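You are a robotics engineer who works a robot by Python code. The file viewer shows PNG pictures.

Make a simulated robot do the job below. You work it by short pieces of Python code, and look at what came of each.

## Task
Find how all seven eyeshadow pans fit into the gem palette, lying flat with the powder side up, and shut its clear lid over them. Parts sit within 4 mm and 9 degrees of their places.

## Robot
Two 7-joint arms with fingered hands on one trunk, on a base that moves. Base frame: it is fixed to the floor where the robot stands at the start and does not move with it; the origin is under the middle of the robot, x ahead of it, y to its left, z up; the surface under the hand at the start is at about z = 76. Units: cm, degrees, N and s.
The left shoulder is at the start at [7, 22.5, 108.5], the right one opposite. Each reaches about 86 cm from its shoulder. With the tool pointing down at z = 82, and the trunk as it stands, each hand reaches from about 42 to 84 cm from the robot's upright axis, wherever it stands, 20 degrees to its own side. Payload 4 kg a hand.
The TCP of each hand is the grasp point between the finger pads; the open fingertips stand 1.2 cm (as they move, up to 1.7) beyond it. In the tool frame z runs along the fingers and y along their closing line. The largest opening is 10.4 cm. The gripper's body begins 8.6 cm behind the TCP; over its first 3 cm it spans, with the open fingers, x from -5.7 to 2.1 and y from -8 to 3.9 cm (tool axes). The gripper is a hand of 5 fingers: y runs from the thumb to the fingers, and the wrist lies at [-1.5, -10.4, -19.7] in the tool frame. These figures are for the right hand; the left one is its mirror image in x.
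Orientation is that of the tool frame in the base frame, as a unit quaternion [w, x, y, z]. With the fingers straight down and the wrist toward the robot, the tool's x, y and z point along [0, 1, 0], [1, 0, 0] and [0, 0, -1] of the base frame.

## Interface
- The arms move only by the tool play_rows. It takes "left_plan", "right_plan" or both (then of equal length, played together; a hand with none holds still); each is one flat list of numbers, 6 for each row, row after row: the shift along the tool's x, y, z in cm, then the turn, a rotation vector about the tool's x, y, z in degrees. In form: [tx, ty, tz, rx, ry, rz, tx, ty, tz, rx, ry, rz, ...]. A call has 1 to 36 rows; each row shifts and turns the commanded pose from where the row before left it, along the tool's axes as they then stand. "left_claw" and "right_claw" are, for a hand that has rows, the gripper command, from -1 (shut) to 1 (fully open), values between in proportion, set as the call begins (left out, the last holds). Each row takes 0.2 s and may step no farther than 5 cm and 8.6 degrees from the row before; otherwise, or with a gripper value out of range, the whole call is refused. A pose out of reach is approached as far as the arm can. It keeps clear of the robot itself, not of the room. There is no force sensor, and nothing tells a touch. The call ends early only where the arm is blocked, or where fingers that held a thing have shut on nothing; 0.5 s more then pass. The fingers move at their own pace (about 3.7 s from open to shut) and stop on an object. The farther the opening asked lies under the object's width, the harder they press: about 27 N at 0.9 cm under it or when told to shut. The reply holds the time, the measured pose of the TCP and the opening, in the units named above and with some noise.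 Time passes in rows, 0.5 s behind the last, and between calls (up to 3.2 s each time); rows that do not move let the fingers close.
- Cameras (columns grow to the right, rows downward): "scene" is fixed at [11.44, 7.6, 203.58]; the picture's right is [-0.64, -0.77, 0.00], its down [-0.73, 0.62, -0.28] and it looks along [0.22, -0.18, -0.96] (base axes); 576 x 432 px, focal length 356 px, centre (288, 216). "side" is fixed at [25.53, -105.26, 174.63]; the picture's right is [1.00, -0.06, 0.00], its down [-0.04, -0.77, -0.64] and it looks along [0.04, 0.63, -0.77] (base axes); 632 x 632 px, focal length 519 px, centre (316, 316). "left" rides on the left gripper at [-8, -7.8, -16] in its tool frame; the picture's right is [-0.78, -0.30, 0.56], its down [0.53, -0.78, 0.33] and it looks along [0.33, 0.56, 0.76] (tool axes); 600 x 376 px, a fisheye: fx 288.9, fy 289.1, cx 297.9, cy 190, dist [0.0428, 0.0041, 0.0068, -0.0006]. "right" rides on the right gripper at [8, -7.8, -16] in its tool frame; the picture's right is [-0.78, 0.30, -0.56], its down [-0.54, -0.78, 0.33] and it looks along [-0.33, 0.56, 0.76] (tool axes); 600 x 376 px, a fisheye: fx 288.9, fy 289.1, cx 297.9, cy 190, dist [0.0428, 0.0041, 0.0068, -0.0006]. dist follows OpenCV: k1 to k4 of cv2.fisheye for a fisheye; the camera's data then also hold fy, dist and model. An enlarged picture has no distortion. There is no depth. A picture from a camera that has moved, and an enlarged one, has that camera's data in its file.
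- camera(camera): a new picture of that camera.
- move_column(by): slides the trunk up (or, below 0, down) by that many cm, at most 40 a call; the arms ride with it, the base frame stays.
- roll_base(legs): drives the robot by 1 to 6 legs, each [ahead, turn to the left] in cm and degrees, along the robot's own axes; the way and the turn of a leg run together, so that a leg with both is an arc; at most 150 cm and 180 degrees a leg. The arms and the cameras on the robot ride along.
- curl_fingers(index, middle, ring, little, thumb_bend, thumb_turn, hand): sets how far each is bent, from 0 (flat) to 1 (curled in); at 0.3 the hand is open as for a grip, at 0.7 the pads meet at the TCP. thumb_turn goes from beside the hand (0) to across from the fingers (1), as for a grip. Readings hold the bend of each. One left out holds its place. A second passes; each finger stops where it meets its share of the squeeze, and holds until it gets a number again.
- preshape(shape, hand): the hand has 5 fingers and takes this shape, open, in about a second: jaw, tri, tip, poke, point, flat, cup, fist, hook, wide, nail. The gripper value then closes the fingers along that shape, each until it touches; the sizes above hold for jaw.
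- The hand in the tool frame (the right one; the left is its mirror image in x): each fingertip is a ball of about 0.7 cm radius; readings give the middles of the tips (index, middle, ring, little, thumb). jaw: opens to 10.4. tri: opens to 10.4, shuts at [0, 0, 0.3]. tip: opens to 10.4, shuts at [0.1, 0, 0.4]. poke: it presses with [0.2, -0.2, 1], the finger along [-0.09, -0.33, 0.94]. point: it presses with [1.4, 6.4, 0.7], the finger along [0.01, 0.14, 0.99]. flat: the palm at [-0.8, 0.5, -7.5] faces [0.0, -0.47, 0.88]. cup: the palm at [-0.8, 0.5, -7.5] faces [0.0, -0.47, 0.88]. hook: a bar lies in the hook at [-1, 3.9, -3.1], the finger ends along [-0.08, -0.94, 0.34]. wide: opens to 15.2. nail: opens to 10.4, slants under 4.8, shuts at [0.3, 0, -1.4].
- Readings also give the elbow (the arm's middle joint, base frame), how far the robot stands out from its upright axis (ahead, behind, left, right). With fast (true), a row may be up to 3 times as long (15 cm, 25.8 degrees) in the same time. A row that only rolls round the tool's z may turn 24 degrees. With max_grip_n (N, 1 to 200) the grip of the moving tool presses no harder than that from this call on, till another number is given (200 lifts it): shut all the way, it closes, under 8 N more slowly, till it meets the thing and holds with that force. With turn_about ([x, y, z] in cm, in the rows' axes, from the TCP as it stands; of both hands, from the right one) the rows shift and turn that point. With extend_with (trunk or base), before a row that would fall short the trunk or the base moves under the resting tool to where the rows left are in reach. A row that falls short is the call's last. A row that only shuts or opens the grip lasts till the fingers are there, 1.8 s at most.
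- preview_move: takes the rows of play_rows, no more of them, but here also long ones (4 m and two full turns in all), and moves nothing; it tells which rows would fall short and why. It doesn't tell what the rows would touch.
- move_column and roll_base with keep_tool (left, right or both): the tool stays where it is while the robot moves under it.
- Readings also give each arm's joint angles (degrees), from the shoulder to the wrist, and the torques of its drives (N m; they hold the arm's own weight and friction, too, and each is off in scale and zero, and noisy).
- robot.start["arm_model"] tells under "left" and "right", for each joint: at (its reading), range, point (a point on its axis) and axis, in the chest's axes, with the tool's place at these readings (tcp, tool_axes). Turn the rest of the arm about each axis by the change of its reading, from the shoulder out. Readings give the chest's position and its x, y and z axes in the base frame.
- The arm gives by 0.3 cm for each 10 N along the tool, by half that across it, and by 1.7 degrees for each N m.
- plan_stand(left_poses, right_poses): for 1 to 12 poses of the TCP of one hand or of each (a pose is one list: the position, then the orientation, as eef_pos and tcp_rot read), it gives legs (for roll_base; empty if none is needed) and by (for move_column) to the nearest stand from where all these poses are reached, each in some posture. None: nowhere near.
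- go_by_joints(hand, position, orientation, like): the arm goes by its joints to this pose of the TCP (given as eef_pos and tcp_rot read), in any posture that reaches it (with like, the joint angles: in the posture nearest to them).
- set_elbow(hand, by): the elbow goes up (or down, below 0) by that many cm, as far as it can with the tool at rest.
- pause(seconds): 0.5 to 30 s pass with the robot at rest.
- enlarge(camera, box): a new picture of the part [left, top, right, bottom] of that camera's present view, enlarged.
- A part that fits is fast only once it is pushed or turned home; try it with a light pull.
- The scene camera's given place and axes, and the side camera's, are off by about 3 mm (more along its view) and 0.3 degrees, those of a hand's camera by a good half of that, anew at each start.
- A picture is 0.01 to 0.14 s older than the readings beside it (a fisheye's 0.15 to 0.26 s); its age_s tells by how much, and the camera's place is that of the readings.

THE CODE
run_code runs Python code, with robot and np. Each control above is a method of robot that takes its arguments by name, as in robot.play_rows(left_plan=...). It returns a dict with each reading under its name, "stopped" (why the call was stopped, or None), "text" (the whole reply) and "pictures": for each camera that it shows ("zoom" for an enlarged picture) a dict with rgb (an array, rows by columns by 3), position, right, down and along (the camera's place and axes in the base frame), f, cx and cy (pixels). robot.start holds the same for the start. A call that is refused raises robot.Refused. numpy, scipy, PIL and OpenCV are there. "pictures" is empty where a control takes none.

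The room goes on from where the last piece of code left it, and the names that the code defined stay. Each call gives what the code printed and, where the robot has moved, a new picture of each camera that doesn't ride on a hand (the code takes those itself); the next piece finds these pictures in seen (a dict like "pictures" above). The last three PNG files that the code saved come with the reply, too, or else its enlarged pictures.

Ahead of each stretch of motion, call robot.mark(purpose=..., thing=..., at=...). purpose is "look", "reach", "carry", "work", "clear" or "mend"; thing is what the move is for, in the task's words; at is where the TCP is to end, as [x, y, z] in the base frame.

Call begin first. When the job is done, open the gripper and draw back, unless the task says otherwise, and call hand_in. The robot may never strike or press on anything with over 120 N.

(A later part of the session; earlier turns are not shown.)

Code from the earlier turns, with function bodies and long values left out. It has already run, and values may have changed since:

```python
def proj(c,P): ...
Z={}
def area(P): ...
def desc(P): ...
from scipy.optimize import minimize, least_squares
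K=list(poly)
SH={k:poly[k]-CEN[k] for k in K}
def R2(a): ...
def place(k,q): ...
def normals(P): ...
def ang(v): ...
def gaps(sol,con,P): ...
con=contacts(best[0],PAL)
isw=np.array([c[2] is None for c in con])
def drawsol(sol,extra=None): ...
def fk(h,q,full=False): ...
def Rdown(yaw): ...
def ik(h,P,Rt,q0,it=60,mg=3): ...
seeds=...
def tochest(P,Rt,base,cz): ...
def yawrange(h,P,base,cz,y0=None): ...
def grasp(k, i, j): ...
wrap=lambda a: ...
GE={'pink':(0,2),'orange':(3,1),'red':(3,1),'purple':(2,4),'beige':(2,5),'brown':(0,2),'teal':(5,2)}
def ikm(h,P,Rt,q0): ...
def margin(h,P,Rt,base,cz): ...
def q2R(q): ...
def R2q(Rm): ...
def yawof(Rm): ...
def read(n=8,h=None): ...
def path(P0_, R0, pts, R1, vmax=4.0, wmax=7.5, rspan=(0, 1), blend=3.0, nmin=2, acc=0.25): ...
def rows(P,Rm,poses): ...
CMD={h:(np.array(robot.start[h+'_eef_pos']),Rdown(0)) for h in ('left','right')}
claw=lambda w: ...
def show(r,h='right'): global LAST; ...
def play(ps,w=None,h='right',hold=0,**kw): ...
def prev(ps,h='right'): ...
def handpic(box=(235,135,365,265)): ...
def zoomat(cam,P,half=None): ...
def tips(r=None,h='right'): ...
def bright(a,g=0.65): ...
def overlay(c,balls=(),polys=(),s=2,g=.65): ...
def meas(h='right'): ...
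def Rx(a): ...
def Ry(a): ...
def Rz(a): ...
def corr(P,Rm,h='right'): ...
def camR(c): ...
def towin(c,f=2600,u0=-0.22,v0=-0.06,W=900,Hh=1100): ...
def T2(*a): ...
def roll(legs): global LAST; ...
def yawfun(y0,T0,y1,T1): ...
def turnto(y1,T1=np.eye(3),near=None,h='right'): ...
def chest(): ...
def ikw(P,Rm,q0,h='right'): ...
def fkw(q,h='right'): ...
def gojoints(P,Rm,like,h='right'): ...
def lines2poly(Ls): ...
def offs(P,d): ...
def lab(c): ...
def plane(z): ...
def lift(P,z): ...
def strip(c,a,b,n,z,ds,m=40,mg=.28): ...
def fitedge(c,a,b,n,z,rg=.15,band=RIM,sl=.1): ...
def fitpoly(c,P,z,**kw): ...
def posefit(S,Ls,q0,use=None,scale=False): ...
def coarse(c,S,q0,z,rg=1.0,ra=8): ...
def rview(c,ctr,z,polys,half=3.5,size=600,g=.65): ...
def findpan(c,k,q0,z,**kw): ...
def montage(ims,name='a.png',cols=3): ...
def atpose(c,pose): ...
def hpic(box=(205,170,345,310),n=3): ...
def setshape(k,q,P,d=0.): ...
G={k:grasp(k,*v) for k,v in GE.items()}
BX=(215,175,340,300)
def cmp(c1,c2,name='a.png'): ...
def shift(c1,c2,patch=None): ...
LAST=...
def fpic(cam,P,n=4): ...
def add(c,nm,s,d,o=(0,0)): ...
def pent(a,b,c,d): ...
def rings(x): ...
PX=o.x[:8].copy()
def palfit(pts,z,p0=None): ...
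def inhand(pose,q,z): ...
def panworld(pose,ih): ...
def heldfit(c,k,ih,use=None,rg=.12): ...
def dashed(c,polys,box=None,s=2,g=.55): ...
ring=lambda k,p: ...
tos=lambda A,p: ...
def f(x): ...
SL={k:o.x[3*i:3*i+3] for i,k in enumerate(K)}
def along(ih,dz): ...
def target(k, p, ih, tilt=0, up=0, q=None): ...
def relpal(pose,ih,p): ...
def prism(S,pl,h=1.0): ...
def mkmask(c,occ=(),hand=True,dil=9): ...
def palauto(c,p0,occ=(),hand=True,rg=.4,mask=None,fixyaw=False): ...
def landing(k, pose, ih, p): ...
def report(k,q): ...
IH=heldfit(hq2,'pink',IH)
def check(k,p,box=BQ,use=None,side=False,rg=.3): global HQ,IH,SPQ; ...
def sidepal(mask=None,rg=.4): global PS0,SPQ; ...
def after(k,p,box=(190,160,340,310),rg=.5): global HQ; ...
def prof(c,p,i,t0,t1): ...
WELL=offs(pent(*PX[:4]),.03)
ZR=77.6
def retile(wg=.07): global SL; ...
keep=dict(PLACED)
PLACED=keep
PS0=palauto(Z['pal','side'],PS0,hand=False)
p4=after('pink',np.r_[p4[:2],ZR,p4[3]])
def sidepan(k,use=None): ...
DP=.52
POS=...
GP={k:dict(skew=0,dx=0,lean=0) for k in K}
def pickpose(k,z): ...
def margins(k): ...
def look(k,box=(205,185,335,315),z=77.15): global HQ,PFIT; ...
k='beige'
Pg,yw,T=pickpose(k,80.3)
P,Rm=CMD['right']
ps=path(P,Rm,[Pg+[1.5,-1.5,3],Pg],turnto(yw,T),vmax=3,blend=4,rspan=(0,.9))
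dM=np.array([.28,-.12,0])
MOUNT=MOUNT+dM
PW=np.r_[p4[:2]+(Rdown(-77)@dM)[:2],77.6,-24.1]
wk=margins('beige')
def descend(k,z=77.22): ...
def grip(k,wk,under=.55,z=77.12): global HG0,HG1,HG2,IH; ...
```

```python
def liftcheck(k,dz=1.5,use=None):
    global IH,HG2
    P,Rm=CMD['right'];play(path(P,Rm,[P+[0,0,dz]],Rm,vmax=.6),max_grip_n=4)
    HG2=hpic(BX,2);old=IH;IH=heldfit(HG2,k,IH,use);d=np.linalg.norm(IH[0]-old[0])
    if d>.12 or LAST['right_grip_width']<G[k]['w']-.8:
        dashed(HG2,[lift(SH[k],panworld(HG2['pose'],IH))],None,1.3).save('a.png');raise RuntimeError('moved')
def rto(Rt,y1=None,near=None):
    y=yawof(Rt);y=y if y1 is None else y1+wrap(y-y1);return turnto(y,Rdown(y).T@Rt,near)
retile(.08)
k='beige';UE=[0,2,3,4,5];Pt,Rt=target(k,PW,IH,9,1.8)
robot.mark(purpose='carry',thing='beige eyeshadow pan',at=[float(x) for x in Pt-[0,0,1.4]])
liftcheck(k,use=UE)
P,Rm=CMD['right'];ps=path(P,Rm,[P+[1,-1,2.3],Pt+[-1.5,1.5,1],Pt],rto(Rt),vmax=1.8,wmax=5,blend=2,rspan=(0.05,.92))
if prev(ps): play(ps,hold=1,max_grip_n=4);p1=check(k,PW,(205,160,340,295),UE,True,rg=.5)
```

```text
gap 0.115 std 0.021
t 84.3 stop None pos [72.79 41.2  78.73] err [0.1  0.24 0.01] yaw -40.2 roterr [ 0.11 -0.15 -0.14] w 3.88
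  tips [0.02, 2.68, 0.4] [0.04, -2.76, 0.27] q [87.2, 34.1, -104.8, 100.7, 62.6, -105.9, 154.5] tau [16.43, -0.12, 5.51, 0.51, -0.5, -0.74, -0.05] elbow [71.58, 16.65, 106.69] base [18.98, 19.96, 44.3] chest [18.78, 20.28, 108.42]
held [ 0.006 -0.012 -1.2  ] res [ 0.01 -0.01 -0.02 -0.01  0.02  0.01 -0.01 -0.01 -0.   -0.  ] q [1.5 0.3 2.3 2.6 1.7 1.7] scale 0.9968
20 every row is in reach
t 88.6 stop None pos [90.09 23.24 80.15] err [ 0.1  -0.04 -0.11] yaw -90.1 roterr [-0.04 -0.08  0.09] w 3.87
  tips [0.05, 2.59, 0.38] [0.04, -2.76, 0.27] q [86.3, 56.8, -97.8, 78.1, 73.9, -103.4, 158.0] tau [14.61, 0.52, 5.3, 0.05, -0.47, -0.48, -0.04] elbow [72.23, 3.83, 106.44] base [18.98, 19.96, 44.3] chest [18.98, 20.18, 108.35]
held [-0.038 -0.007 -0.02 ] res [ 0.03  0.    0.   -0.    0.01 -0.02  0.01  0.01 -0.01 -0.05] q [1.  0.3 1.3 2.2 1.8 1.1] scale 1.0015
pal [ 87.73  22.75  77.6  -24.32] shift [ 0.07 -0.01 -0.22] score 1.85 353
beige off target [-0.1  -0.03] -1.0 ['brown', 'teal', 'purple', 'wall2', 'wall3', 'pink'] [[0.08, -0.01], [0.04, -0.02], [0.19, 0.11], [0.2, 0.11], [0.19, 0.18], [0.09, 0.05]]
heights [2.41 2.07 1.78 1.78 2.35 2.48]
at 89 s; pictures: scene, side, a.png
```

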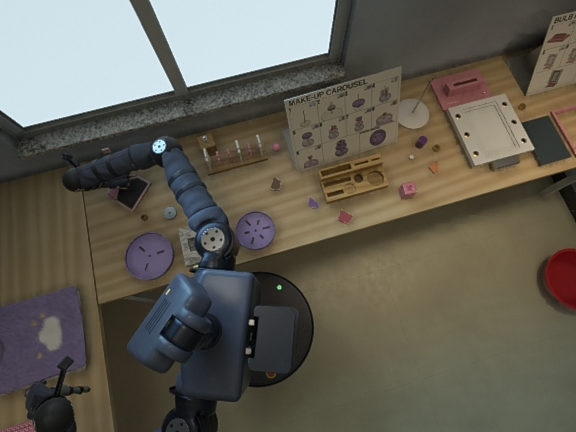

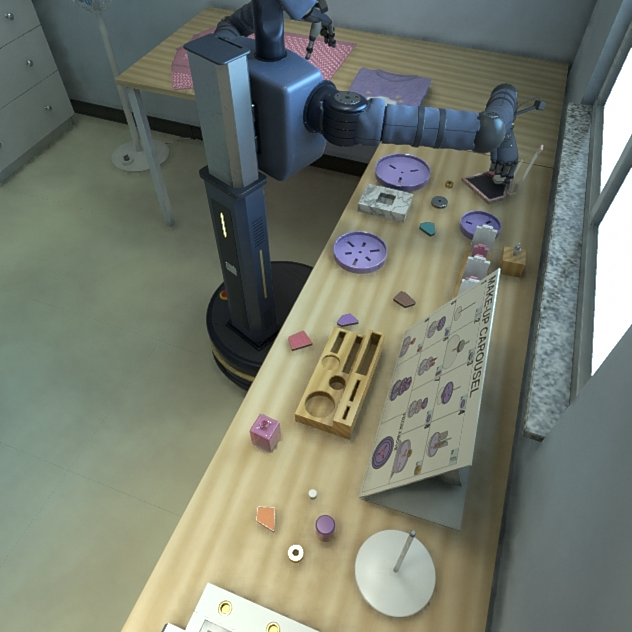

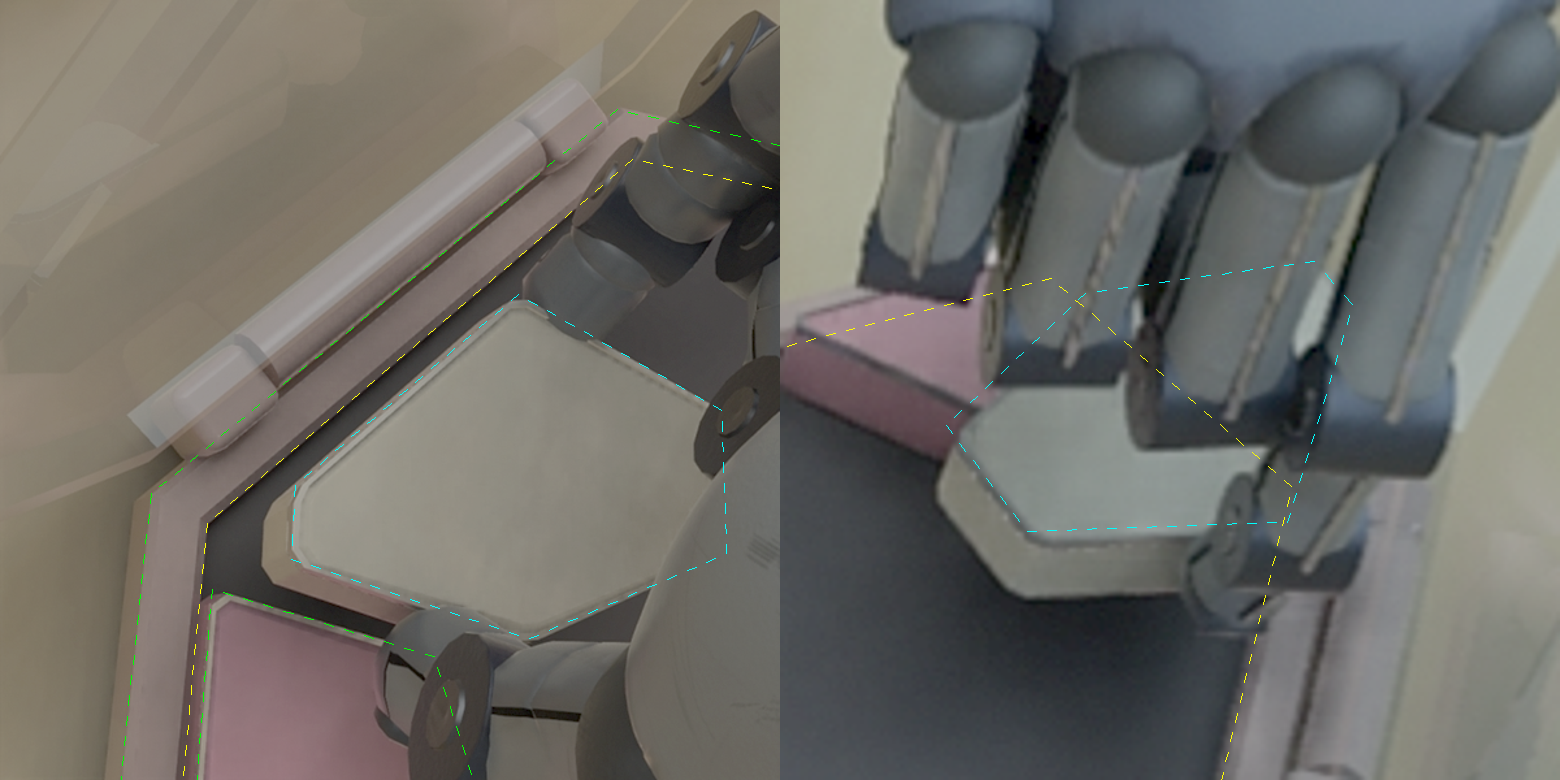

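```python
def raisepal(p,dz,c=None):
    c=c or HQ;v=c['pose'][0]*[1,1,0]+[0,0,p[2]]-c['position'];return np.r_[p[:3]+v*dz/v[2],p[3]]
def stereo(k,p,edges):
    # height of the palette that makes the side view agree with the hand view
    def pl_(dz):
        t,Rp=relpal(HQ['pose'],IH,raisepal(p,dz));return Rz(PS0[3])@t+PS0[:3],Rz(PS0[3])@Rp
    S=SH[k];n=normals(S);out=[]
    for i,t0,t1 in edges:
        a,b=S[i],S[(i+1)%len(S)];a,b=a+(b-a)*t0,a+(b-a)*t1;A,B,v=fitedge(SPQ,a,b,n[i],pl_(0),rg=.35,band=.13,sl=.04)
        m=proj(SPQ,lift((A+B)/2-.025*n[i],pl_(0)))
        def d(dz): u=proj(SPQ,lift(np.array([a,b]),pl_(dz)));e=u[1]-u[0];return (e[0]*(m-u[0])[1]-e[1]*(m-u[0])[0])/np.linalg.norm(e)
        out.append((round(-d(0)/(d(1)-d(0)),2),round(d(1)-d(0),1)))
    print('stereo dz',out);return out
stereo(k,p1,[(2,0,.6),(1,0,1)])
p1=check(k,raisepal(p1,.11),(205,160,340,295),UE,rg=.1)
Pt,Rt=target(k,p1,IH,9,.47);print(Pt)
play(path(*CMD['right'],[Pt+[0,0,.9],Pt],Rt,vmax=.45,rspan=(0,.5),blend=.4),hold=1)
p2=check(k,p1,(205,160,340,295),UE,True);stereo(k,p2,[(2,0,.6),(1,0,1)]);
```

```text
stereo dz [(np.float64(0.18), np.float64(-19.8)), (np.float64(0.07), np.float64(-20.3))]
held [-0.001  0.001  0.022] res [ 0.03  0.01  0.    0.    0.01 -0.02  0.01  0.01 -0.   -0.04] q [1.  0.3 1.3 2.2 1.7 1.1] scale 1.0019
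pal [ 87.75  22.76  77.71 -24.31] shift [-0.02 -0.01  0.01] score 1.83 366
beige off target [-0.11 -0.05] -1.0 ['brown', 'teal', 'purple', 'wall2', 'wall3', 'pink'] [[0.08, -0.01], [0.02, -0.04], [0.17, 0.09], [0.2, 0.12], [0.22, 0.2], [0.1, 0.07]]
heights [2.3  1.96 1.67 1.67 2.24 2.37]
[90.11756084 23.28852286 79.04275335]
t 89.7 stop None pos [90.21 23.31 79.  ] err [ 0.09  0.02 -0.04] yaw -89.3 roterr [ 0.04 -0.14 -0.1 ] w 3.87
  tips [0.05, 2.59, 0.38] [0.04, -2.76, 0.27] q [85.0, 56.3, -97.9, 77.3, 73.3, -101.8, 157.5] tau [14.63, 0.04, 5.28, 0.04, -0.51, -0.5, 0.0] elbow [72.45, 4.32, 106.48] base [18.98, 19.96, 44.3] chest [18.98, 20.18, 108.35]
held [-0.01   0.015  0.405] res [ 0.02  0.01  0.01  0.02  0.01 -0.    0.    0.01  0.01 -0.01] q [1.1 0.3 1.3 2.3 1.9 1.1] scale 1.0048
pal [ 87.69  22.82  77.71 -24.02] shift [-0.07  0.08  0.29] score 1.75 305
beige off target [ 0.09 -0.02] 0.1 ['brown', 'teal', 'purple', 'wall2', 'wall3', 'pink'] [[0.24, 0.21], [0.17, 0.15], [0.07, 0.05], [-0.02, -0.03], [0.06, 0.06], [0.13, 0.15]]
heights [1.08 0.73 0.45 0.45 1.03 1.15]
stereo dz [(np.float64(0.0), np.float64(-19.7)), (np.float64(0.01), np.float64(-20.6))]
at 90 s; pictures: scene, side, a.png
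```

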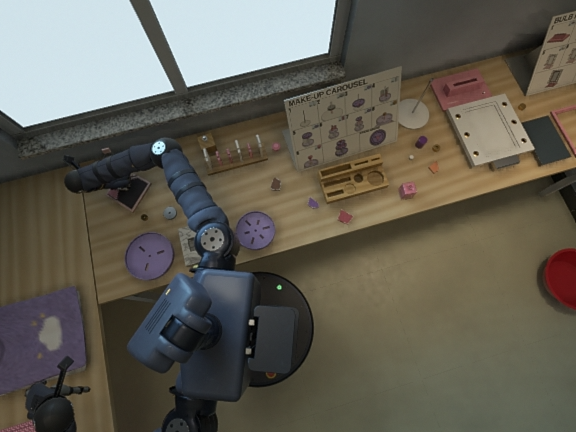

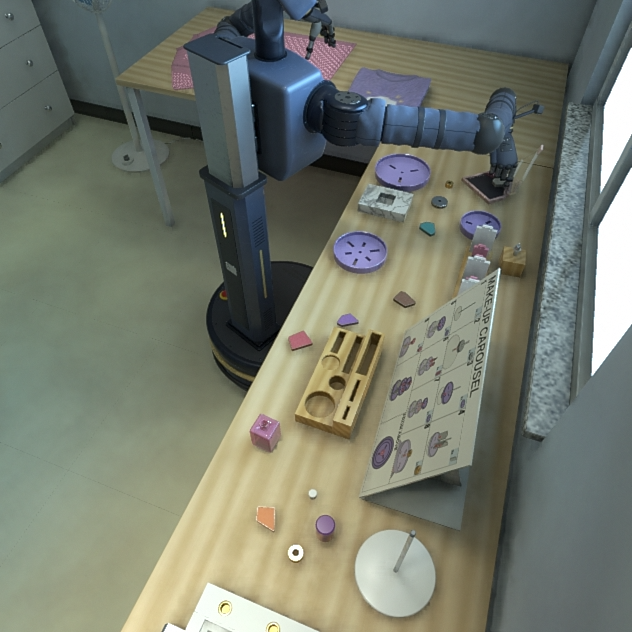

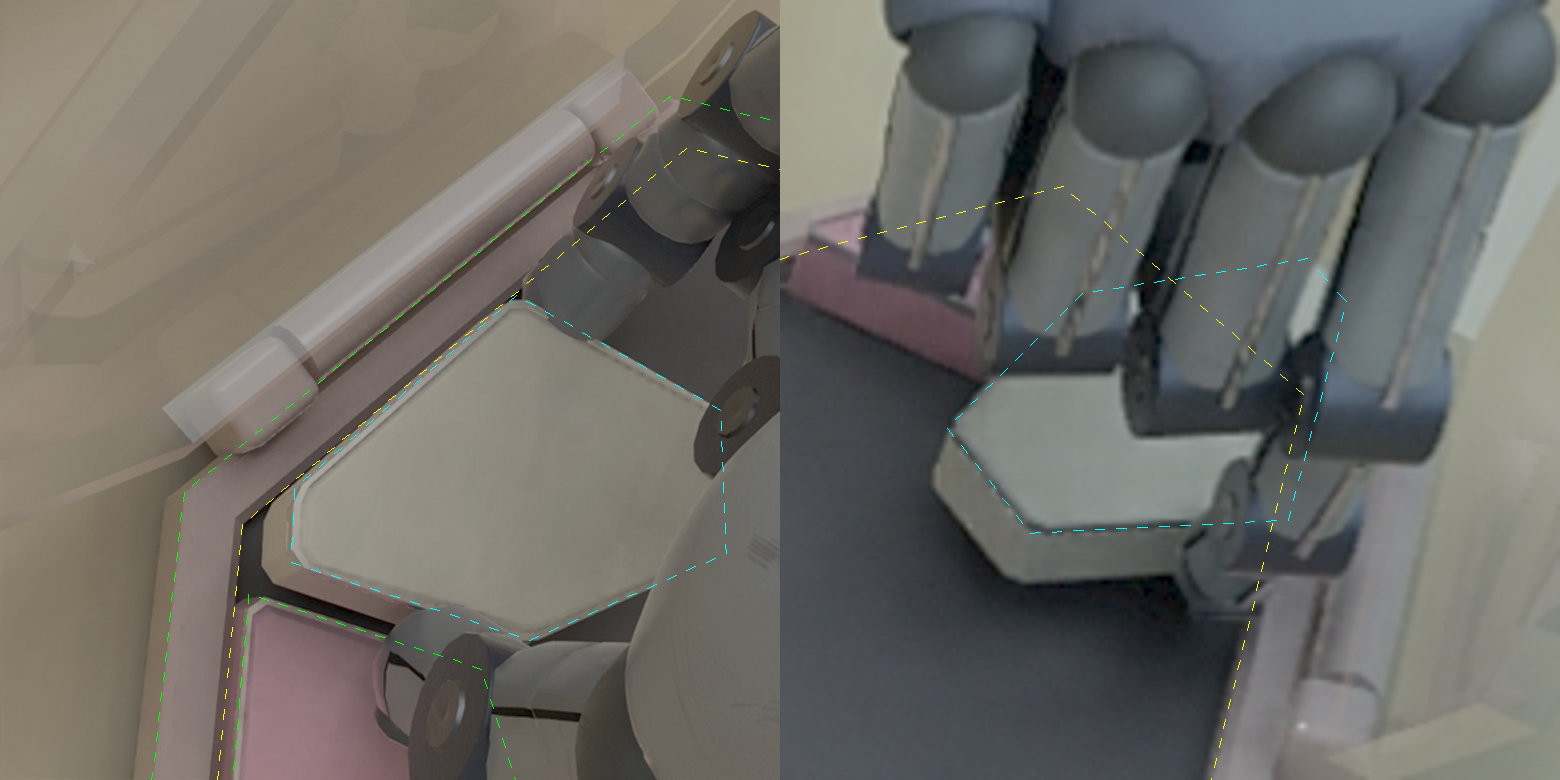

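```python
def nudge(p,dx,dy,dz=0,dyaw=0):
    P,Rm=CMD['right'];play([(P+Rz(p[3])@[dx,dy,dz],Rz(dyaw)@Rm)],hold=1)
def release(k,w,away=(-1,0,4)):
    P,Rm=CMD['right']
    robot.mark(purpose='clear',thing=k+' eyeshadow pan',at=[float(x) for x in P+away])
    ps=[(P+[0,0,.02*i],Rm) for i in range(0,4)];ps+=path(ps[-1][0],Rm,[P+[0,0,2],P+away],Rm,vmax=1.2)
    play(ps,w=w)
nudge(p2,-.08,.04,-.02)
p3=check(k,p2,(205,160,340,295),UE)
q,_=landing(k,HQ['pose'],IH,p3)
if np.linalg.norm(q[:2]-SL[k][:2])<.09:
    release(k,4.7);p4=after(k,p3)
```

```text
t 90.2 stop None pos [90.13 23.5  78.92] err [ 0.07  0.14 -0.1 ] yaw -89.3 roterr [ 0.04 -0.14 -0.1 ] w 3.87
  tips [0.05, 2.59, 0.38] [0.04, -2.76, 0.27] q [85.0, 56.3, -97.9, 77.4, 73.3, -101.9, 157.6] tau [15.18, -0.11, 5.37, 0.28, -0.43, -0.66, 0.02] elbow [72.45, 4.32, 106.48] base [18.98, 19.96, 44.3] chest [18.97, 20.18, 108.35]
held [ 0.009 -0.014 -0.396] res [ 0.03  0.01  0.    0.    0.01 -0.02  0.01  0.01 -0.   -0.05] q [1.1 0.3 1.3 2.3 1.9 1.1] scale 1.0023
pal [ 87.6   22.85  77.71 -24.05] shift [-0.09  0.02 -0.03] score 1.72 280
beige off target [0.1  0.02] -0.3 ['brown', 'teal', 'purple', 'wall2', 'wall3', 'pink'] [[0.25, 0.2], [0.21, 0.18], [0.11, 0.07], [-0.03, -0.07], [0.02, 0.02], [0.12, 0.13]]
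heights [1.06 0.71 0.43 0.43 1.   1.12]
at 90 s; pictures: scene, side, a.png
```

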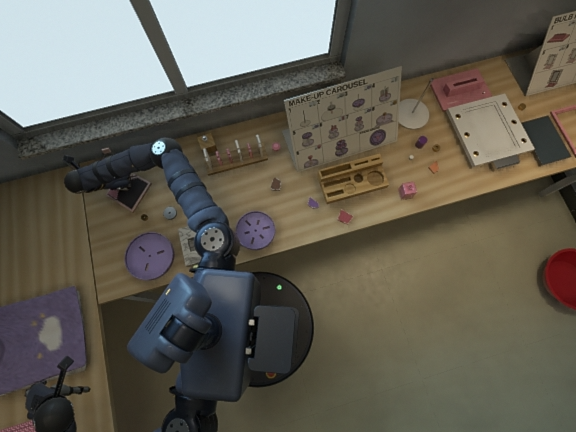

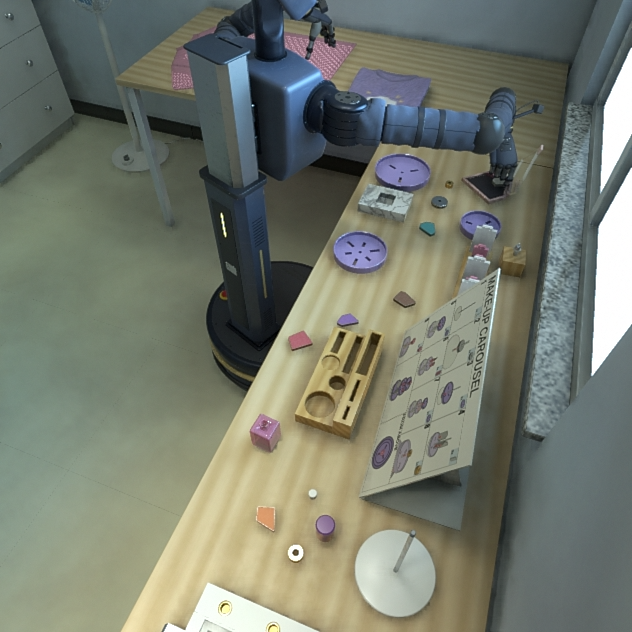

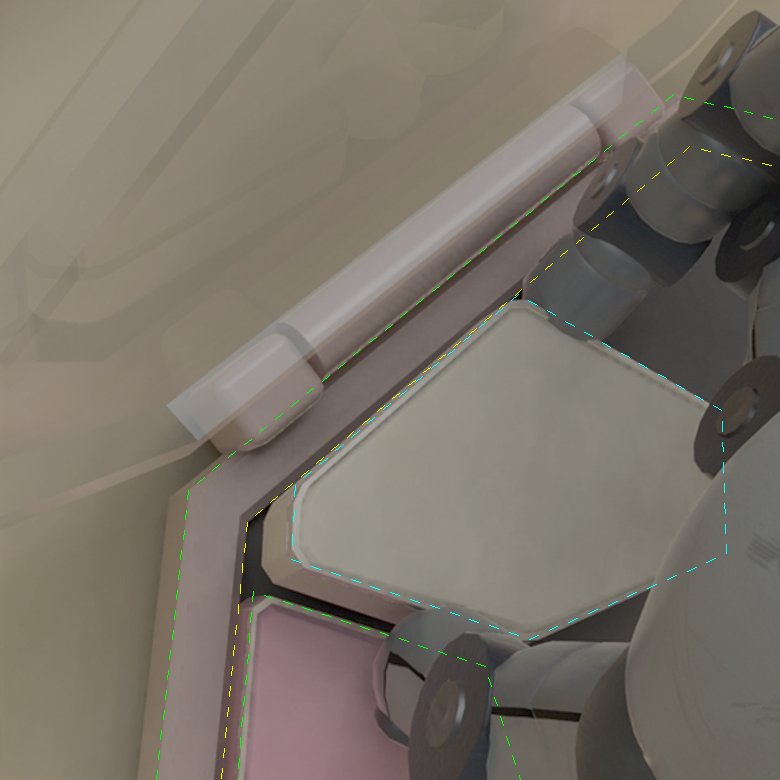

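```python
nudge(p3,-.12,0,0)
p3=check(k,p3,(205,160,340,295),UE)
q,_=landing(k,HQ['pose'],IH,p3)
if np.linalg.norm(q[:2]-SL[k][:2])<.09:
    release(k,4.7);p4=after(k,p3)
```

```text
t 90.7 stop None pos [90.01 23.48 79.06] err [0.06 0.07 0.04] yaw -89.3 roterr [ 0.04 -0.14 -0.1 ] w 3.87
  tips [0.05, 2.59, 0.38] [0.04, -2.76, 0.27] q [85.0, 56.4, -97.9, 77.8, 73.3, -102.0, 157.8] tau [14.61, 0.79, 5.36, -0.12, -0.44, -0.56, -0.03] elbow [72.05, 4.08, 106.56] base [18.98, 19.96, 44.3] chest [18.97, 20.18, 108.35]
held [ 0.     0.001 -0.049] res [ 0.03  0.01  0.    0.    0.01 -0.02  0.01  0.01 -0.   -0.04] q [1.1 0.3 1.3 2.3 1.9 1.1] scale 1.0019
pal [ 87.65  22.82  77.71 -24.11] shift [ 0.06 -0.04 -0.07] score 1.74 303
beige off target [-0.08  0.03] -0.2 ['brown', 'teal', 'purple', 'wall2', 'wall3', 'pink'] [[0.07, 0.02], [0.09, 0.05], [0.2, 0.16], [0.16, 0.12], [0.15, 0.14], [0.01, 0.02]]
heights [1.06 0.72 0.43 0.43 1.   1.12]
t 93.6 stop None pos [89.02 23.56 82.93] err [ 0.07  0.15 -0.09] yaw -89.3 roterr [ 0.04 -0.14 -0.1 ] w 4.65
  tips [0.0, 3.03, 0.37] [-0.07, -3.21, 0.29] q [88.9, 58.1, -97.1, 82.0, 74.7, -106.7, 158.8] tau [14.33, -0.72, 5.64, 0.37, -0.33, -0.65, 0.01] elbow [72.44, 3.23, 107.71] base [18.98, 19.96, 44.3] chest [18.92, 20.15, 108.57]
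pal [ 87.71  22.8   77.71 -23.99] shift [ 0.06 -0.01  0.13] score 1.96 545
beige [ 89.84  23.65 309.55] res 0.013 q [2.4 1.9 2.1 2.6 2.3 2.4] area 17.28 [3.21 1.95 3.3  4.08 0.84 3.06] [143.9 115.7 108.  115.5 133.7 103.2]
beige off target [-0.03  0.05] -0.2 ['brown', 'teal', 'purple', 'wall2', 'wall3', 'pink'] [[0.11, 0.06], [0.14, 0.11], [0.2, 0.16], [0.11, 0.07], [0.09, 0.09], [0.02, 0.03]]
at 94 s; pictures: scene, side, a.png
```

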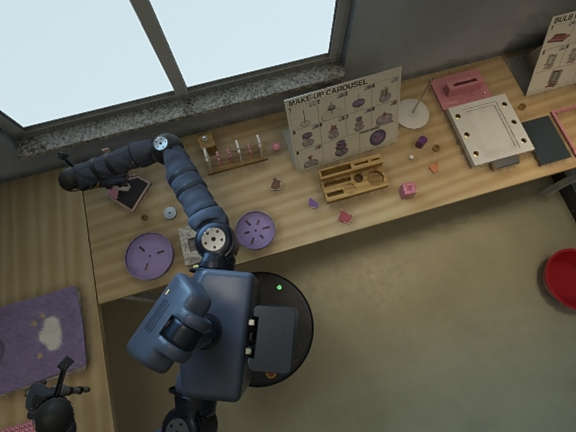

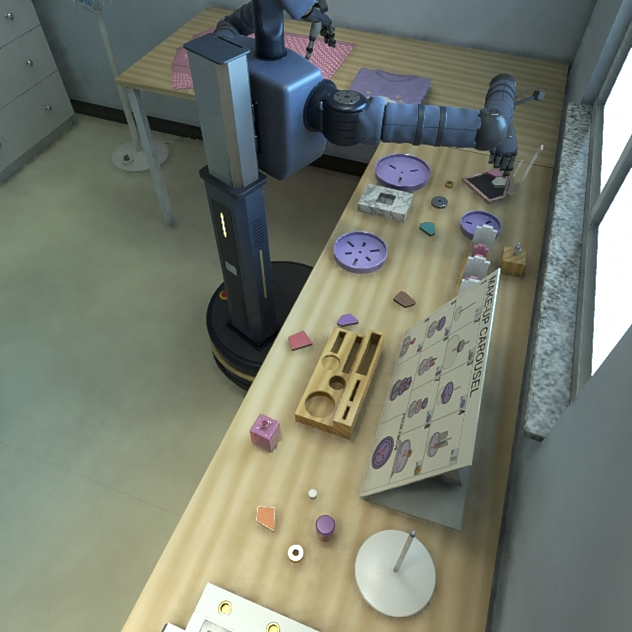

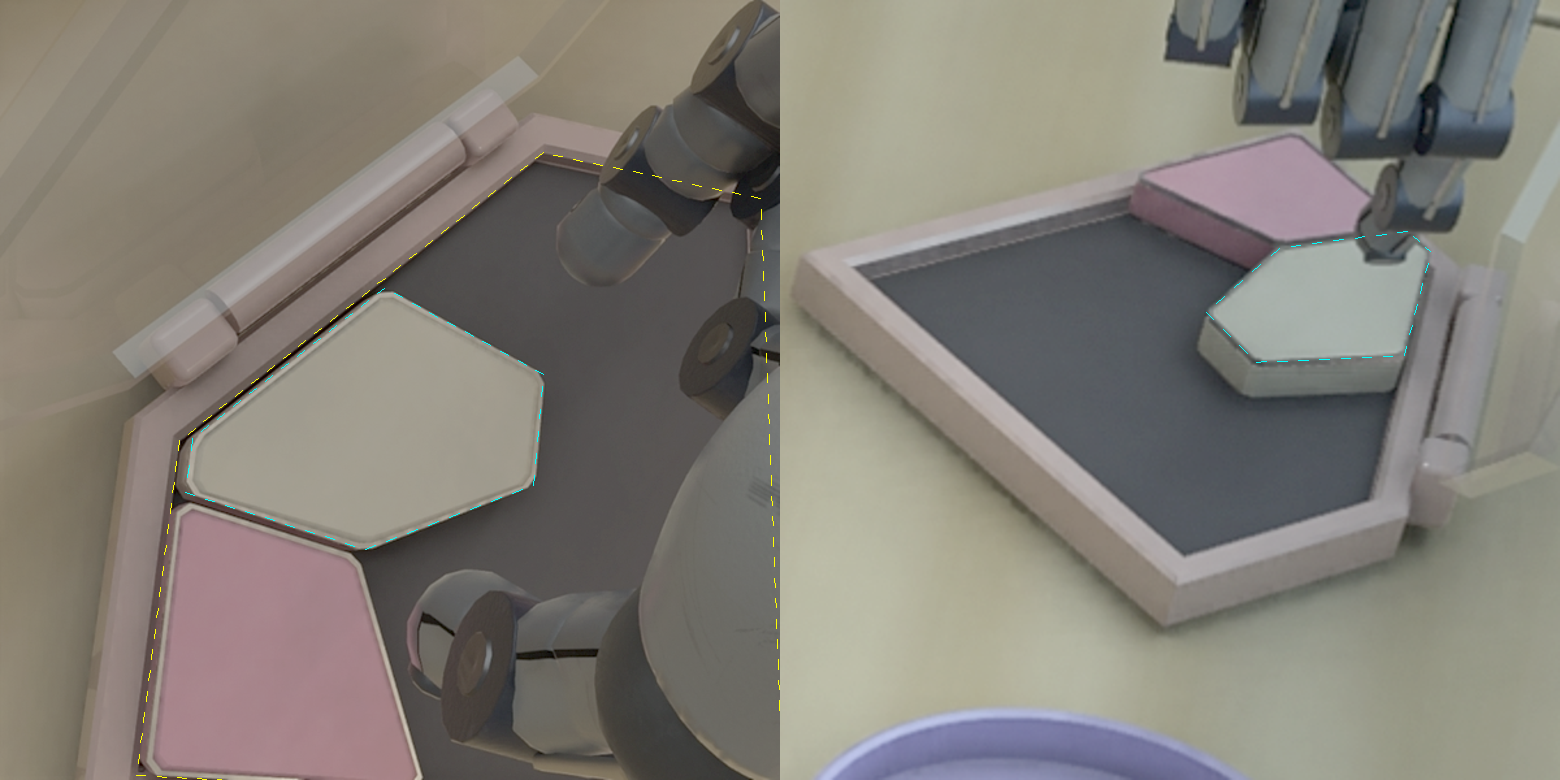

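```python
def remeasure(j,p,use=None,c=None):
    c=c or HQ;q0=PLACED[j];q=np.r_[p[:2]+R2(p[3])@q0[:2],q0[2]+p[3]]
    Ls,v=fitpoly(c,place(j,q),p[2]+1-DP,rg=.09,sl=.08);q,res=posefit(SH[j],Ls,q,use);ql=np.r_[R2(-p[3])@(q[:2]-p[:2]),q[2]-p[3]]
    print(j,'moved',(ql-q0).round(2),'res',np.abs(res).max().round(3));return ql
PLACED['pink']=remeasure('pink',p4,[0,1,3]);report('pink',PLACED['pink']);PW=np.array([87.68,22.78,77.66,-24.1])
def mg2(k,b,cz,lean):
    yw=G[k]['yaw']+POS[k][2];c=tochest([*POS[k][:2],77.2],Rdown(yw)@Ry(lean),b,cz)
    return max((ikm('right',*c,s) for s in seeds[2:4]),key=lambda t:t[1])
for k,leans in (('purple',(0,10)),('brown',(10,20)),('red',(0,-15)),('teal',(0,))):
  for lean in leans:
    for xy,cz in (((19,20),108.5),((19,20),118),((26,27),108.5)):
        print(k,lean,xy,cz,' '.join('%d:%.0f(%d,%d)'%(hd_,m,q[0],q[1]) for hd_ in (44,25,5,-15,-35,-55) for q,m in [mg2(k,(*xy,hd_),cz,lean)]))
```

```text
pink moved [-0.04  0.09 -0.27] res 0.009
pink off target [0.07 0.03] -0.0 ['beige', 'brown', 'wall3', 'wall4'] [[0.1, 0.13], [0.18, 0.18], [-0.03, -0.0], [0.08, 0.07]]
purple 0 (19, 20) 108.5 44:10(-36,95) 25:-1(40,141) 5:-3(52,123) -15:-1(-8,93) -35:11(81,59) -55:26(85,31)
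purple 0 (19, 20) 118 44:20(-30,85) 25:-1(54,120) 5:6(42,102) -15:10(-11,76) -35:21(54,56) -55:27(64,31)
purple 0 (26, 27) 108.5 44:23(-43,78) 25:0(40,146) 5:3(40,135) -15:2(49,112) -35:11(58,80) -55:25(77,49)
purple 10 (19, 20) 108.5 44:13(-38,87) 25:0(45,146) 5:-3(54,131) -15:-2(49,97) -35:8(63,67) -55:23(75,39)
purple 10 (19, 20) 118 44:23(-33,78) 25:-3(56,129) 5:4(51,105) -15:9(-29,81) -35:18(18,57) -55:32(48,37)
purple 10 (26, 27) 108.5 44:20(-45,72) 25:-3(44,146) 5:5(46,140) -15:2(56,118) -35:9(10,85) -55:23(64,56)
brown 10 (19, 20) 108.5 44:12(-34,131) 25:12(-8,121) 5:9(95,77) -15:8(99,41) -35:-1(97,12) -55:4(89,-12)
brown 10 (19, 20) 118 44:22(-26,110) 25:22(-28,105) 5:13(75,70) -15:8(84,38) -35:-1(61,16) -55:10(67,-13)
brown 10 (26, 27) 108.5 44:16(-50,120) 25:10(-25,132) 5:9(-27,122) -15:1(101,60) -35:-1(77,35) -55:4(92,2)
brown 20 (19, 20) 108.5 44:7(-19,126) 25:8(-15,120) 5:8(95,74) -15:16(99,39) -35:8(98,10) -55:0(75,-8)
brown 20 (19, 20) 118 44:19(-17,106) 25:19(-23,97) 5:17(73,67) -15:20(83,36) -35:8(84,8) -55:2(37,-16)
brown 20 (26, 27) 108.5 44:11(-23,118) 25:6(-16,126) 5:10(-31,121) -15:13(99,59) -35:6(100,26) -55:0(27,-19)
red 0 (19, 20) 108.5 44:15(-50,70) 25:2(41,133) 5:14(66,132) -15:31(57,106) -35:22(80,74) -55:20(86,40)
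red 0 (19, 20) 118 44:20(-46,64) 25:3(77,143) 5:18(82,125) -15:31(46,95) -35:29(60,68) -55:24(73,36)
red 0 (26, 27) 108.5 44:3(-63,49) 25:3(60,139) 5:9(73,135) -15:22(63,110) -35:16(82,80) -55:15(88,45)
red -15 (19, 20) 108.5 44:6(-57,62) 25:5(54,142) 5:7(76,139) -15:25(82,113) -35:25(58,80) -55:22(79,47)
red -15 (19, 20) 118 44:13(-52,55) 25:32(-34,86) 5:9(93,136) -15:13(70,101) -35:28(32,71) -55:25(65,42)
red -15 (26, 27) 108.5 44:-1(-65,41) 25:1(70,145) 5:8(49,127) -15:10(86,116) -35:18(57,84) -55:15(81,51)
teal 0 (19, 20) 108.5 44:22(75,119) 25:28(-13,79) 5:42(60,55) -15:37(71,24) -35:16(75,-7) -55:-5(74,-22)
teal 0 (19, 20) 118 44:29(64,106) 25:37(0,73) 5:46(47,50) -15:40(61,21) -35:11(65,-12) -55:-6(62,-22)
teal 0 (26, 27) 108.5 44:13(62,133) 25:19(64,106) 5:29(46,71) -15:38(69,41) -35:33(75,11) -55:3(75,-19)
at 94 s; pictures: none, as the robot has not moved
```

```python
def roll(legs):
    global LAST
    c0,R0=chest();r=robot.roll_base(legs=legs);LAST=r;c1,R1=chest()
    d=Rz(ang(R1[:2,0])-ang(R0[:2,0]))
    for h in ('left','right'):
        P,Rm=CMD[h];CMD[h]=(np.r_[(c1+d@(P-c0))[:2],P[2]],d@Rm)
    show(r)
    if r['stopped']: print(r['text']);raise RuntimeError('stopped')
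    return r
def heading(): return ang(chest()[1][:2,0])
def preturn(P,dh):
    c=chest()[0]*[1,1,0];return c+Rz(-dh)@(np.array(P)-c)
k='purple';GP[k]=dict(skew=0,dx=-.15,lean=0);wk=margins(k);Pg,yw,T=pickpose(k,80.3);dh=-55-heading()
robot.mark(purpose='reach',thing='purple eyeshadow pan',at=[float(Pg[0]),float(Pg[1]),77.2])
Pc=preturn(Pg+[-3,0,7],dh);P,Rm=CMD['right']
ps=path(P,Rm,[Pc],turnto(yw-dh,T),vmax=3.5,rspan=(.08,1),wmax=8.2,acc=.2)
if prev(ps):
    play(ps,w=wk+1.2);roll([[0,dh]])
    ps=path(*CMD['right'],[Pg+[0,0,2],Pg],turnto(yw,T),vmax=2)
    if prev(ps): play(ps,hold=1);look(k)
```

```text
purple contacts [[1.58, 2.71, 2.0], [1.42, 0.79, 2.01]]
18 every row is in reach
t 97.6 stop None pos [62.74 43.69 87.42] err [0.05 0.09 0.12] yaw 20.8 roterr [ 0.31 -0.21 -0.2 ] w 4.27
  tips [0.14, 2.69, 0.39] [0.0, -2.79, 0.3] q [98.0, 38.6, -101.8, 126.5, 55.7, -95.1, 112.2] tau [13.55, -0.34, 5.33, 0.18, -0.92, -0.18, 0.03] elbow [72.31, 14.26, 111.7] base [18.98, 19.96, 44.3] chest [18.87, 20.2, 108.44]
t 102.4 stop None pos [ 34.58 -27.14  87.37] err [ 0.1  -0.14  0.07] yaw -79.0 roterr [-0.09 -0.28 -0.22] w 4.27
  tips [0.14, 2.69, 0.39] [0.0, -2.79, 0.3] q [98.0, 38.7, -101.7, 126.5, 55.7, -95.2, 112.2] tau [14.0, -1.31, 5.29, 0.01, -0.87, -0.36, 0.01] elbow [3.79, -31.33, 111.4] base [19.16, 19.89, -55.3] chest [18.82, 20.15, 108.44]
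6 every row is in reach
t 104.0 stop None pos [ 37.93 -26.94  80.31] err [ 0.11 -0.05  0.01] yaw -79.0 roterr [-0.09 -0.28 -0.45] w 4.27
  tips [0.14, 2.69, 0.39] [0.0, -2.79, 0.3] q [90.3, 31.7, -106.6, 118.7, 47.1, -91.2, 116.0] tau [14.5, -1.09, 5.46, 0.36, -0.92, -0.25, -0.03] elbow [7.98, -31.18, 107.98] base [19.16, 19.89, -55.3] chest [18.87, 20.1, 108.3]
purple [ 38.   -26.78   1.16] res 0.071 q [1.8 1.7 1.9 2.3 2.2] area 11.27 [2.63 1.47 4.36 3.29 2.05] [140.5  88.7 134.2  64.6 112. ]
model 10.99 [2.41 1.47 4.29 3.22 2.21] [139.4  90.6 134.1  64.4 111.6]
at 104 s; pictures: scene, side, a.png
```

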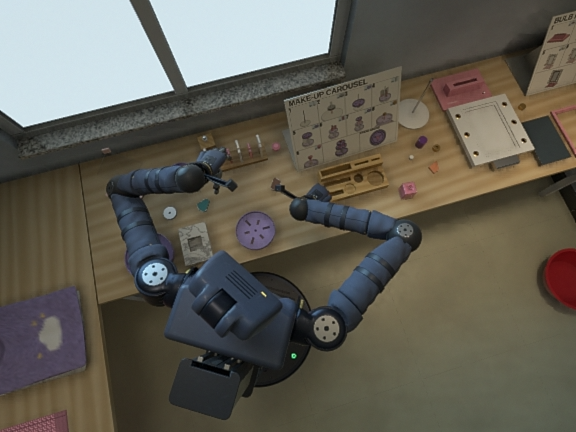

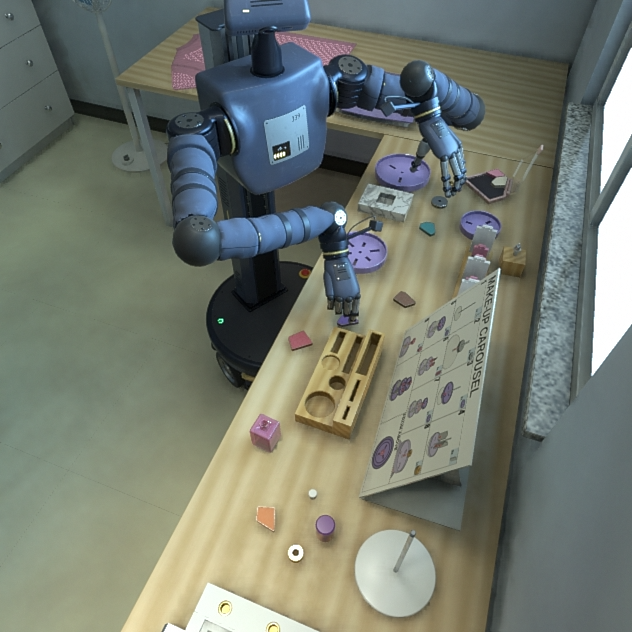

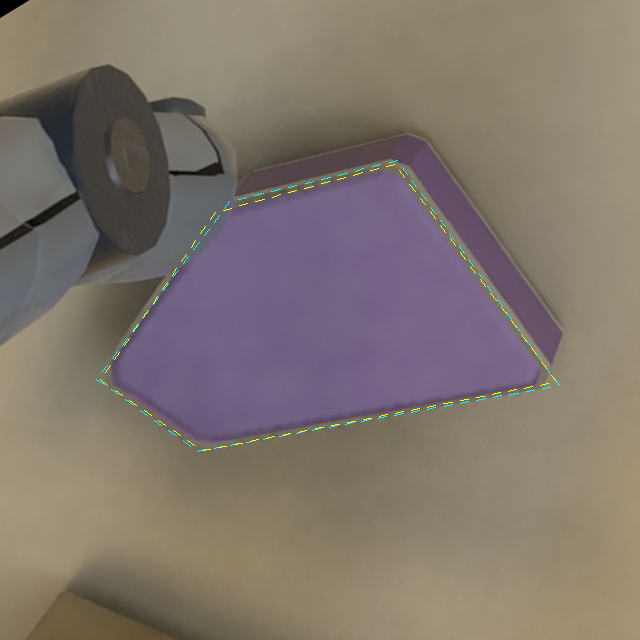

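```python
SH['purple']=offs(SH['purple'],.017);G[k]=grasp(k,*GE[k]);GP[k]['dx']=.22;POS[k]=POS[k]+[0.01,0.01,-.6];wk=margins(k)
descend(k,77.25);grip(k,wk,.55)
robot.mark(purpose='carry',thing='purple eyeshadow pan',at=[88.4,19.6,78.9])
UE=[1,2,3,4];liftcheck(k,use=[2,3,4])
```

```text
purple contacts [[1.96, 2.36, 2.03], [1.06, 1.17, 2.04]]
t 105.5 stop None pos [ 38.51 -26.83  77.35] err [ 0.32 -0.25  0.1 ] yaw -78.1 roterr [-0.09 -0.27 -0.5 ] w 4.27
  tips [0.14, 2.69, 0.39] [0.0, -2.79, 0.3] q [86.7, 30.4, -108.3, 116.6, 43.0, -89.3, 116.7] tau [14.86, -0.95, 5.22, 0.78, -0.87, -0.32, 0.03] elbow [8.81, -31.1, 105.89] base [19.17, 19.89, -55.3] chest [18.88, 20.1, 108.3]
purple [ 37.98 -26.59  -0.11] res 0.036 q [1.7 1.5 1.8 2.6 2.4] area 10.91 [2.41 1.45 4.28 3.21 2.21] [138.6  90.6 134.6  64.2 112. ]
seen off [-0.02  0.18 -0.68]
t 107.1 stop None pos [ 38.49 -26.83  77.37] err [ 0.3  -0.25  0.12] yaw -78.1 roterr [-0.09 -0.27 -0.5 ] w 2.58
  tips [0.03, 1.89, 0.4] [-0.05, -2.22, 0.34] q [86.8, 30.4, -108.3, 116.6, 43.1, -89.3, 116.7] tau [15.01, -0.58, 5.64, 0.99, -0.78, -0.37, -0.01] elbow [8.57, -30.91, 106.11] base [19.17, 19.89, -55.3] chest [18.88, 20.11, 108.3]
[0.61, 0.98, 0.99, 1.0, 0.59, 1.0]
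purple [ 37.94 -26.57   0.95] res 0.098 q [1.3 1.3 1.6 2.6 1.2] area 10.85 [2.3  1.49 4.3  3.14 2.36] [140.2  88.2 136.1  64.1 111.3]
t 108.2 stop None pos [ 38.35 -26.73  78.75] err [ 0.16 -0.15  0.  ] yaw -78.1 roterr [-0.09 -0.27 -0.5 ] w 2.58
  tips [0.03, 1.89, 0.4] [-0.05, -2.22, 0.34] q [88.0, 30.9, -107.0, 117.7, 44.7, -90.4, 115.9] tau [15.21, -0.1, 5.84, 0.92, -0.76, -0.35, -0.04] elbow [8.15, -31.04, 106.91] base [19.17, 19.89, -55.3] chest [18.88, 20.1, 108.3]
held [ 0.011 -0.083  1.103] res [-0.05 -0.03 -0.    0.   -0.03 -0.03] q [1.3 1.5 1.7 2.8 1.2] scale 0.9763
at 108 s; pictures: scene, side, a.png
```

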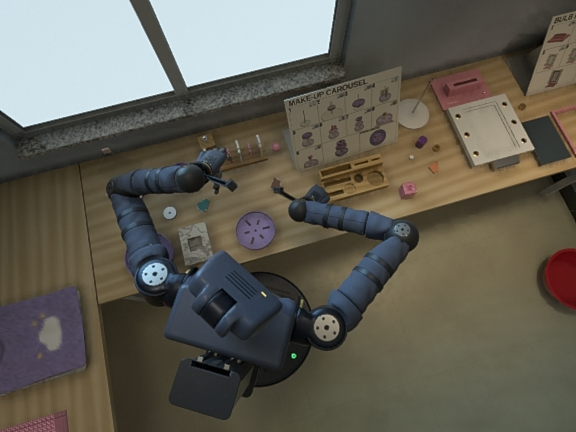

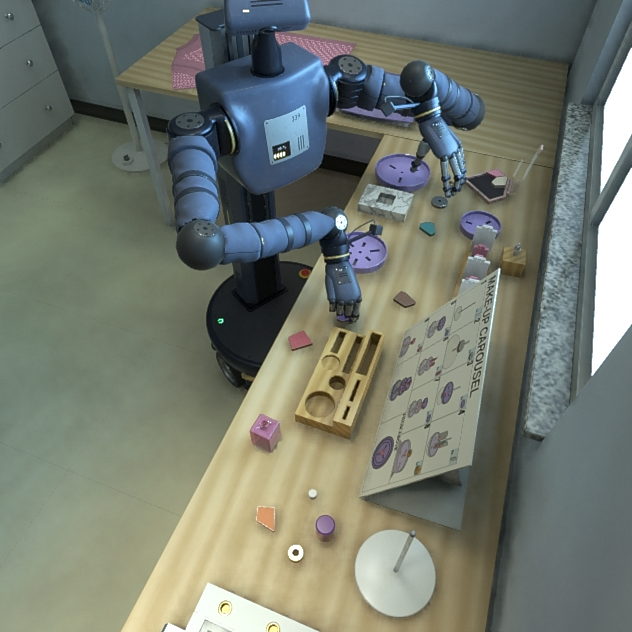

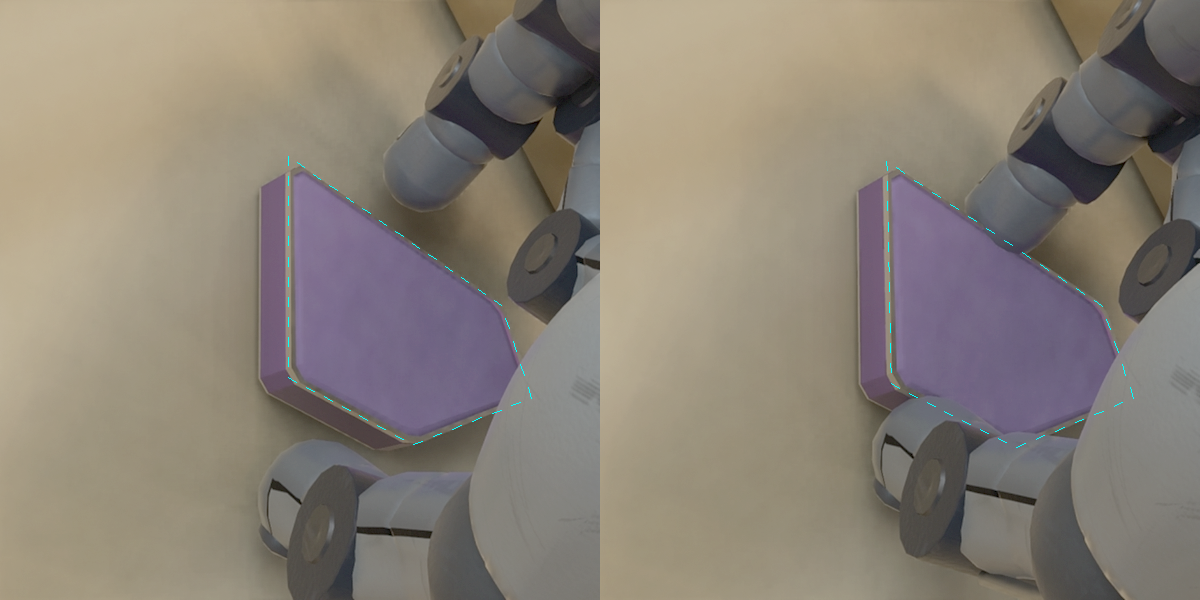

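```python
SH['purple']=offs(SH['purple'],-.014);G[k]=grasp(k,*GE[k]);IH=along(IH,.08)
P,Rm=CMD['right'];play(path(P,Rm,[P+[0,0,2.2]],Rm,vmax=1),max_grip_n=4)
roll([[0,68]])
c=hpic(BX,2);IH=heldfit(c,k,IH,[0,1,2,3]);print(shift(HG2,c))
retile(.07);Pt,Rt=target(k,PW,IH,-13,2.0)
P,Rm=CMD['right'];ps=path(P,Rm,[Pt+[-3,1,.6],Pt],rto(Rt),vmax=1.8,wmax=4,blend=2,rspan=(0.0,.85))
if prev(ps): play(ps,hold=1,max_grip_n=4);p1=check(k,PW,(205,160,340,295),[0,1,2,3],True,rg=.7)
```

```text
t 109.3 stop None pos [ 38.3  -26.77  80.98] err [ 0.11 -0.19  0.03] yaw -78.1 roterr [-0.09 -0.27 -0.5 ] w 2.58
  tips [0.03, 1.89, 0.4] [-0.05, -2.22, 0.34] q [91.1, 31.2, -106.0, 118.8, 48.1, -91.3, 115.1] tau [15.28, -0.38, 5.76, 0.77, -0.72, -0.43, -0.04] elbow [8.35, -30.91, 108.1] base [19.17, 19.89, -55.3] chest [18.92, 20.12, 108.22]
t 113.1 stop None pos [69.59 20.84 80.96] err [0.2  0.25 0.01] yaw -9.2 roterr [ 0.12 -0.27  0.19] w 2.58
  tips [0.03, 1.89, 0.4] [0.06, -2.19, 0.26] q [91.0, 31.5, -106.0, 119.0, 47.8, -90.9, 114.7] tau [15.14, -0.31, 5.7, 0.51, -0.85, -0.33, -0.01] elbow [62.57, -8.96, 108.11] base [18.63, 20.12, 13.1] chest [18.87, 20.1, 108.22]
held [ 0.004  0.046 -2.168] res [ 0.03  0.02  0.02 -0.01  0.02  0.02  0.04  0.02] q [2.3 1.8 2.3 2.5 0.9] scale 1.0125
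{'idx': (0, 0), 'thumb': (-8, -5), 'mid': (0, -1), 'panA': (2, -6), 'panB': (-5, -7)}
gap 0.145 std 0.021
15 every row is in reach
t 116.4 stop None pos [88.58 19.98 80.68] err [0.16 0.09 0.07] yaw -21.4 roterr [ 0.26 -0.13  0.07] w 2.58
  tips [0.03, 1.89, 0.4] [0.06, -2.19, 0.26] q [88.4, 22.1, -107.4, 81.8, 39.7, -81.4, 106.7] tau [18.39, 0.03, 5.7, -0.17, -1.13, -0.19, -0.04] elbow [63.56, -3.45, 107.25] base [18.63, 20.12, 13.1] chest [18.78, 20.09, 108.46]
held [-0.016 -0.002  0.051] res [0.03 0.03 0.01 0.   0.02 0.02 0.05 0.02] q [2.1 2.2 2.3 2.3 1. ] scale 1.0136
pal [ 87.28  23.18  77.66 -24.39] shift [-0.4   0.38 -0.29] score 2.01 106
purple off target [ 0.54 -0.21] 0.3 ['beige', 'wall1', 'wall2', 'teal', 'orange'] [[0.61, 0.55], [-0.45, -0.44], [-0.47, -0.44], [0.69, 0.72], [0.38, 0.39]]
heights [1.95 2.31 2.56 2.61 1.94]
at 116 s; pictures: scene, side, a.png
```

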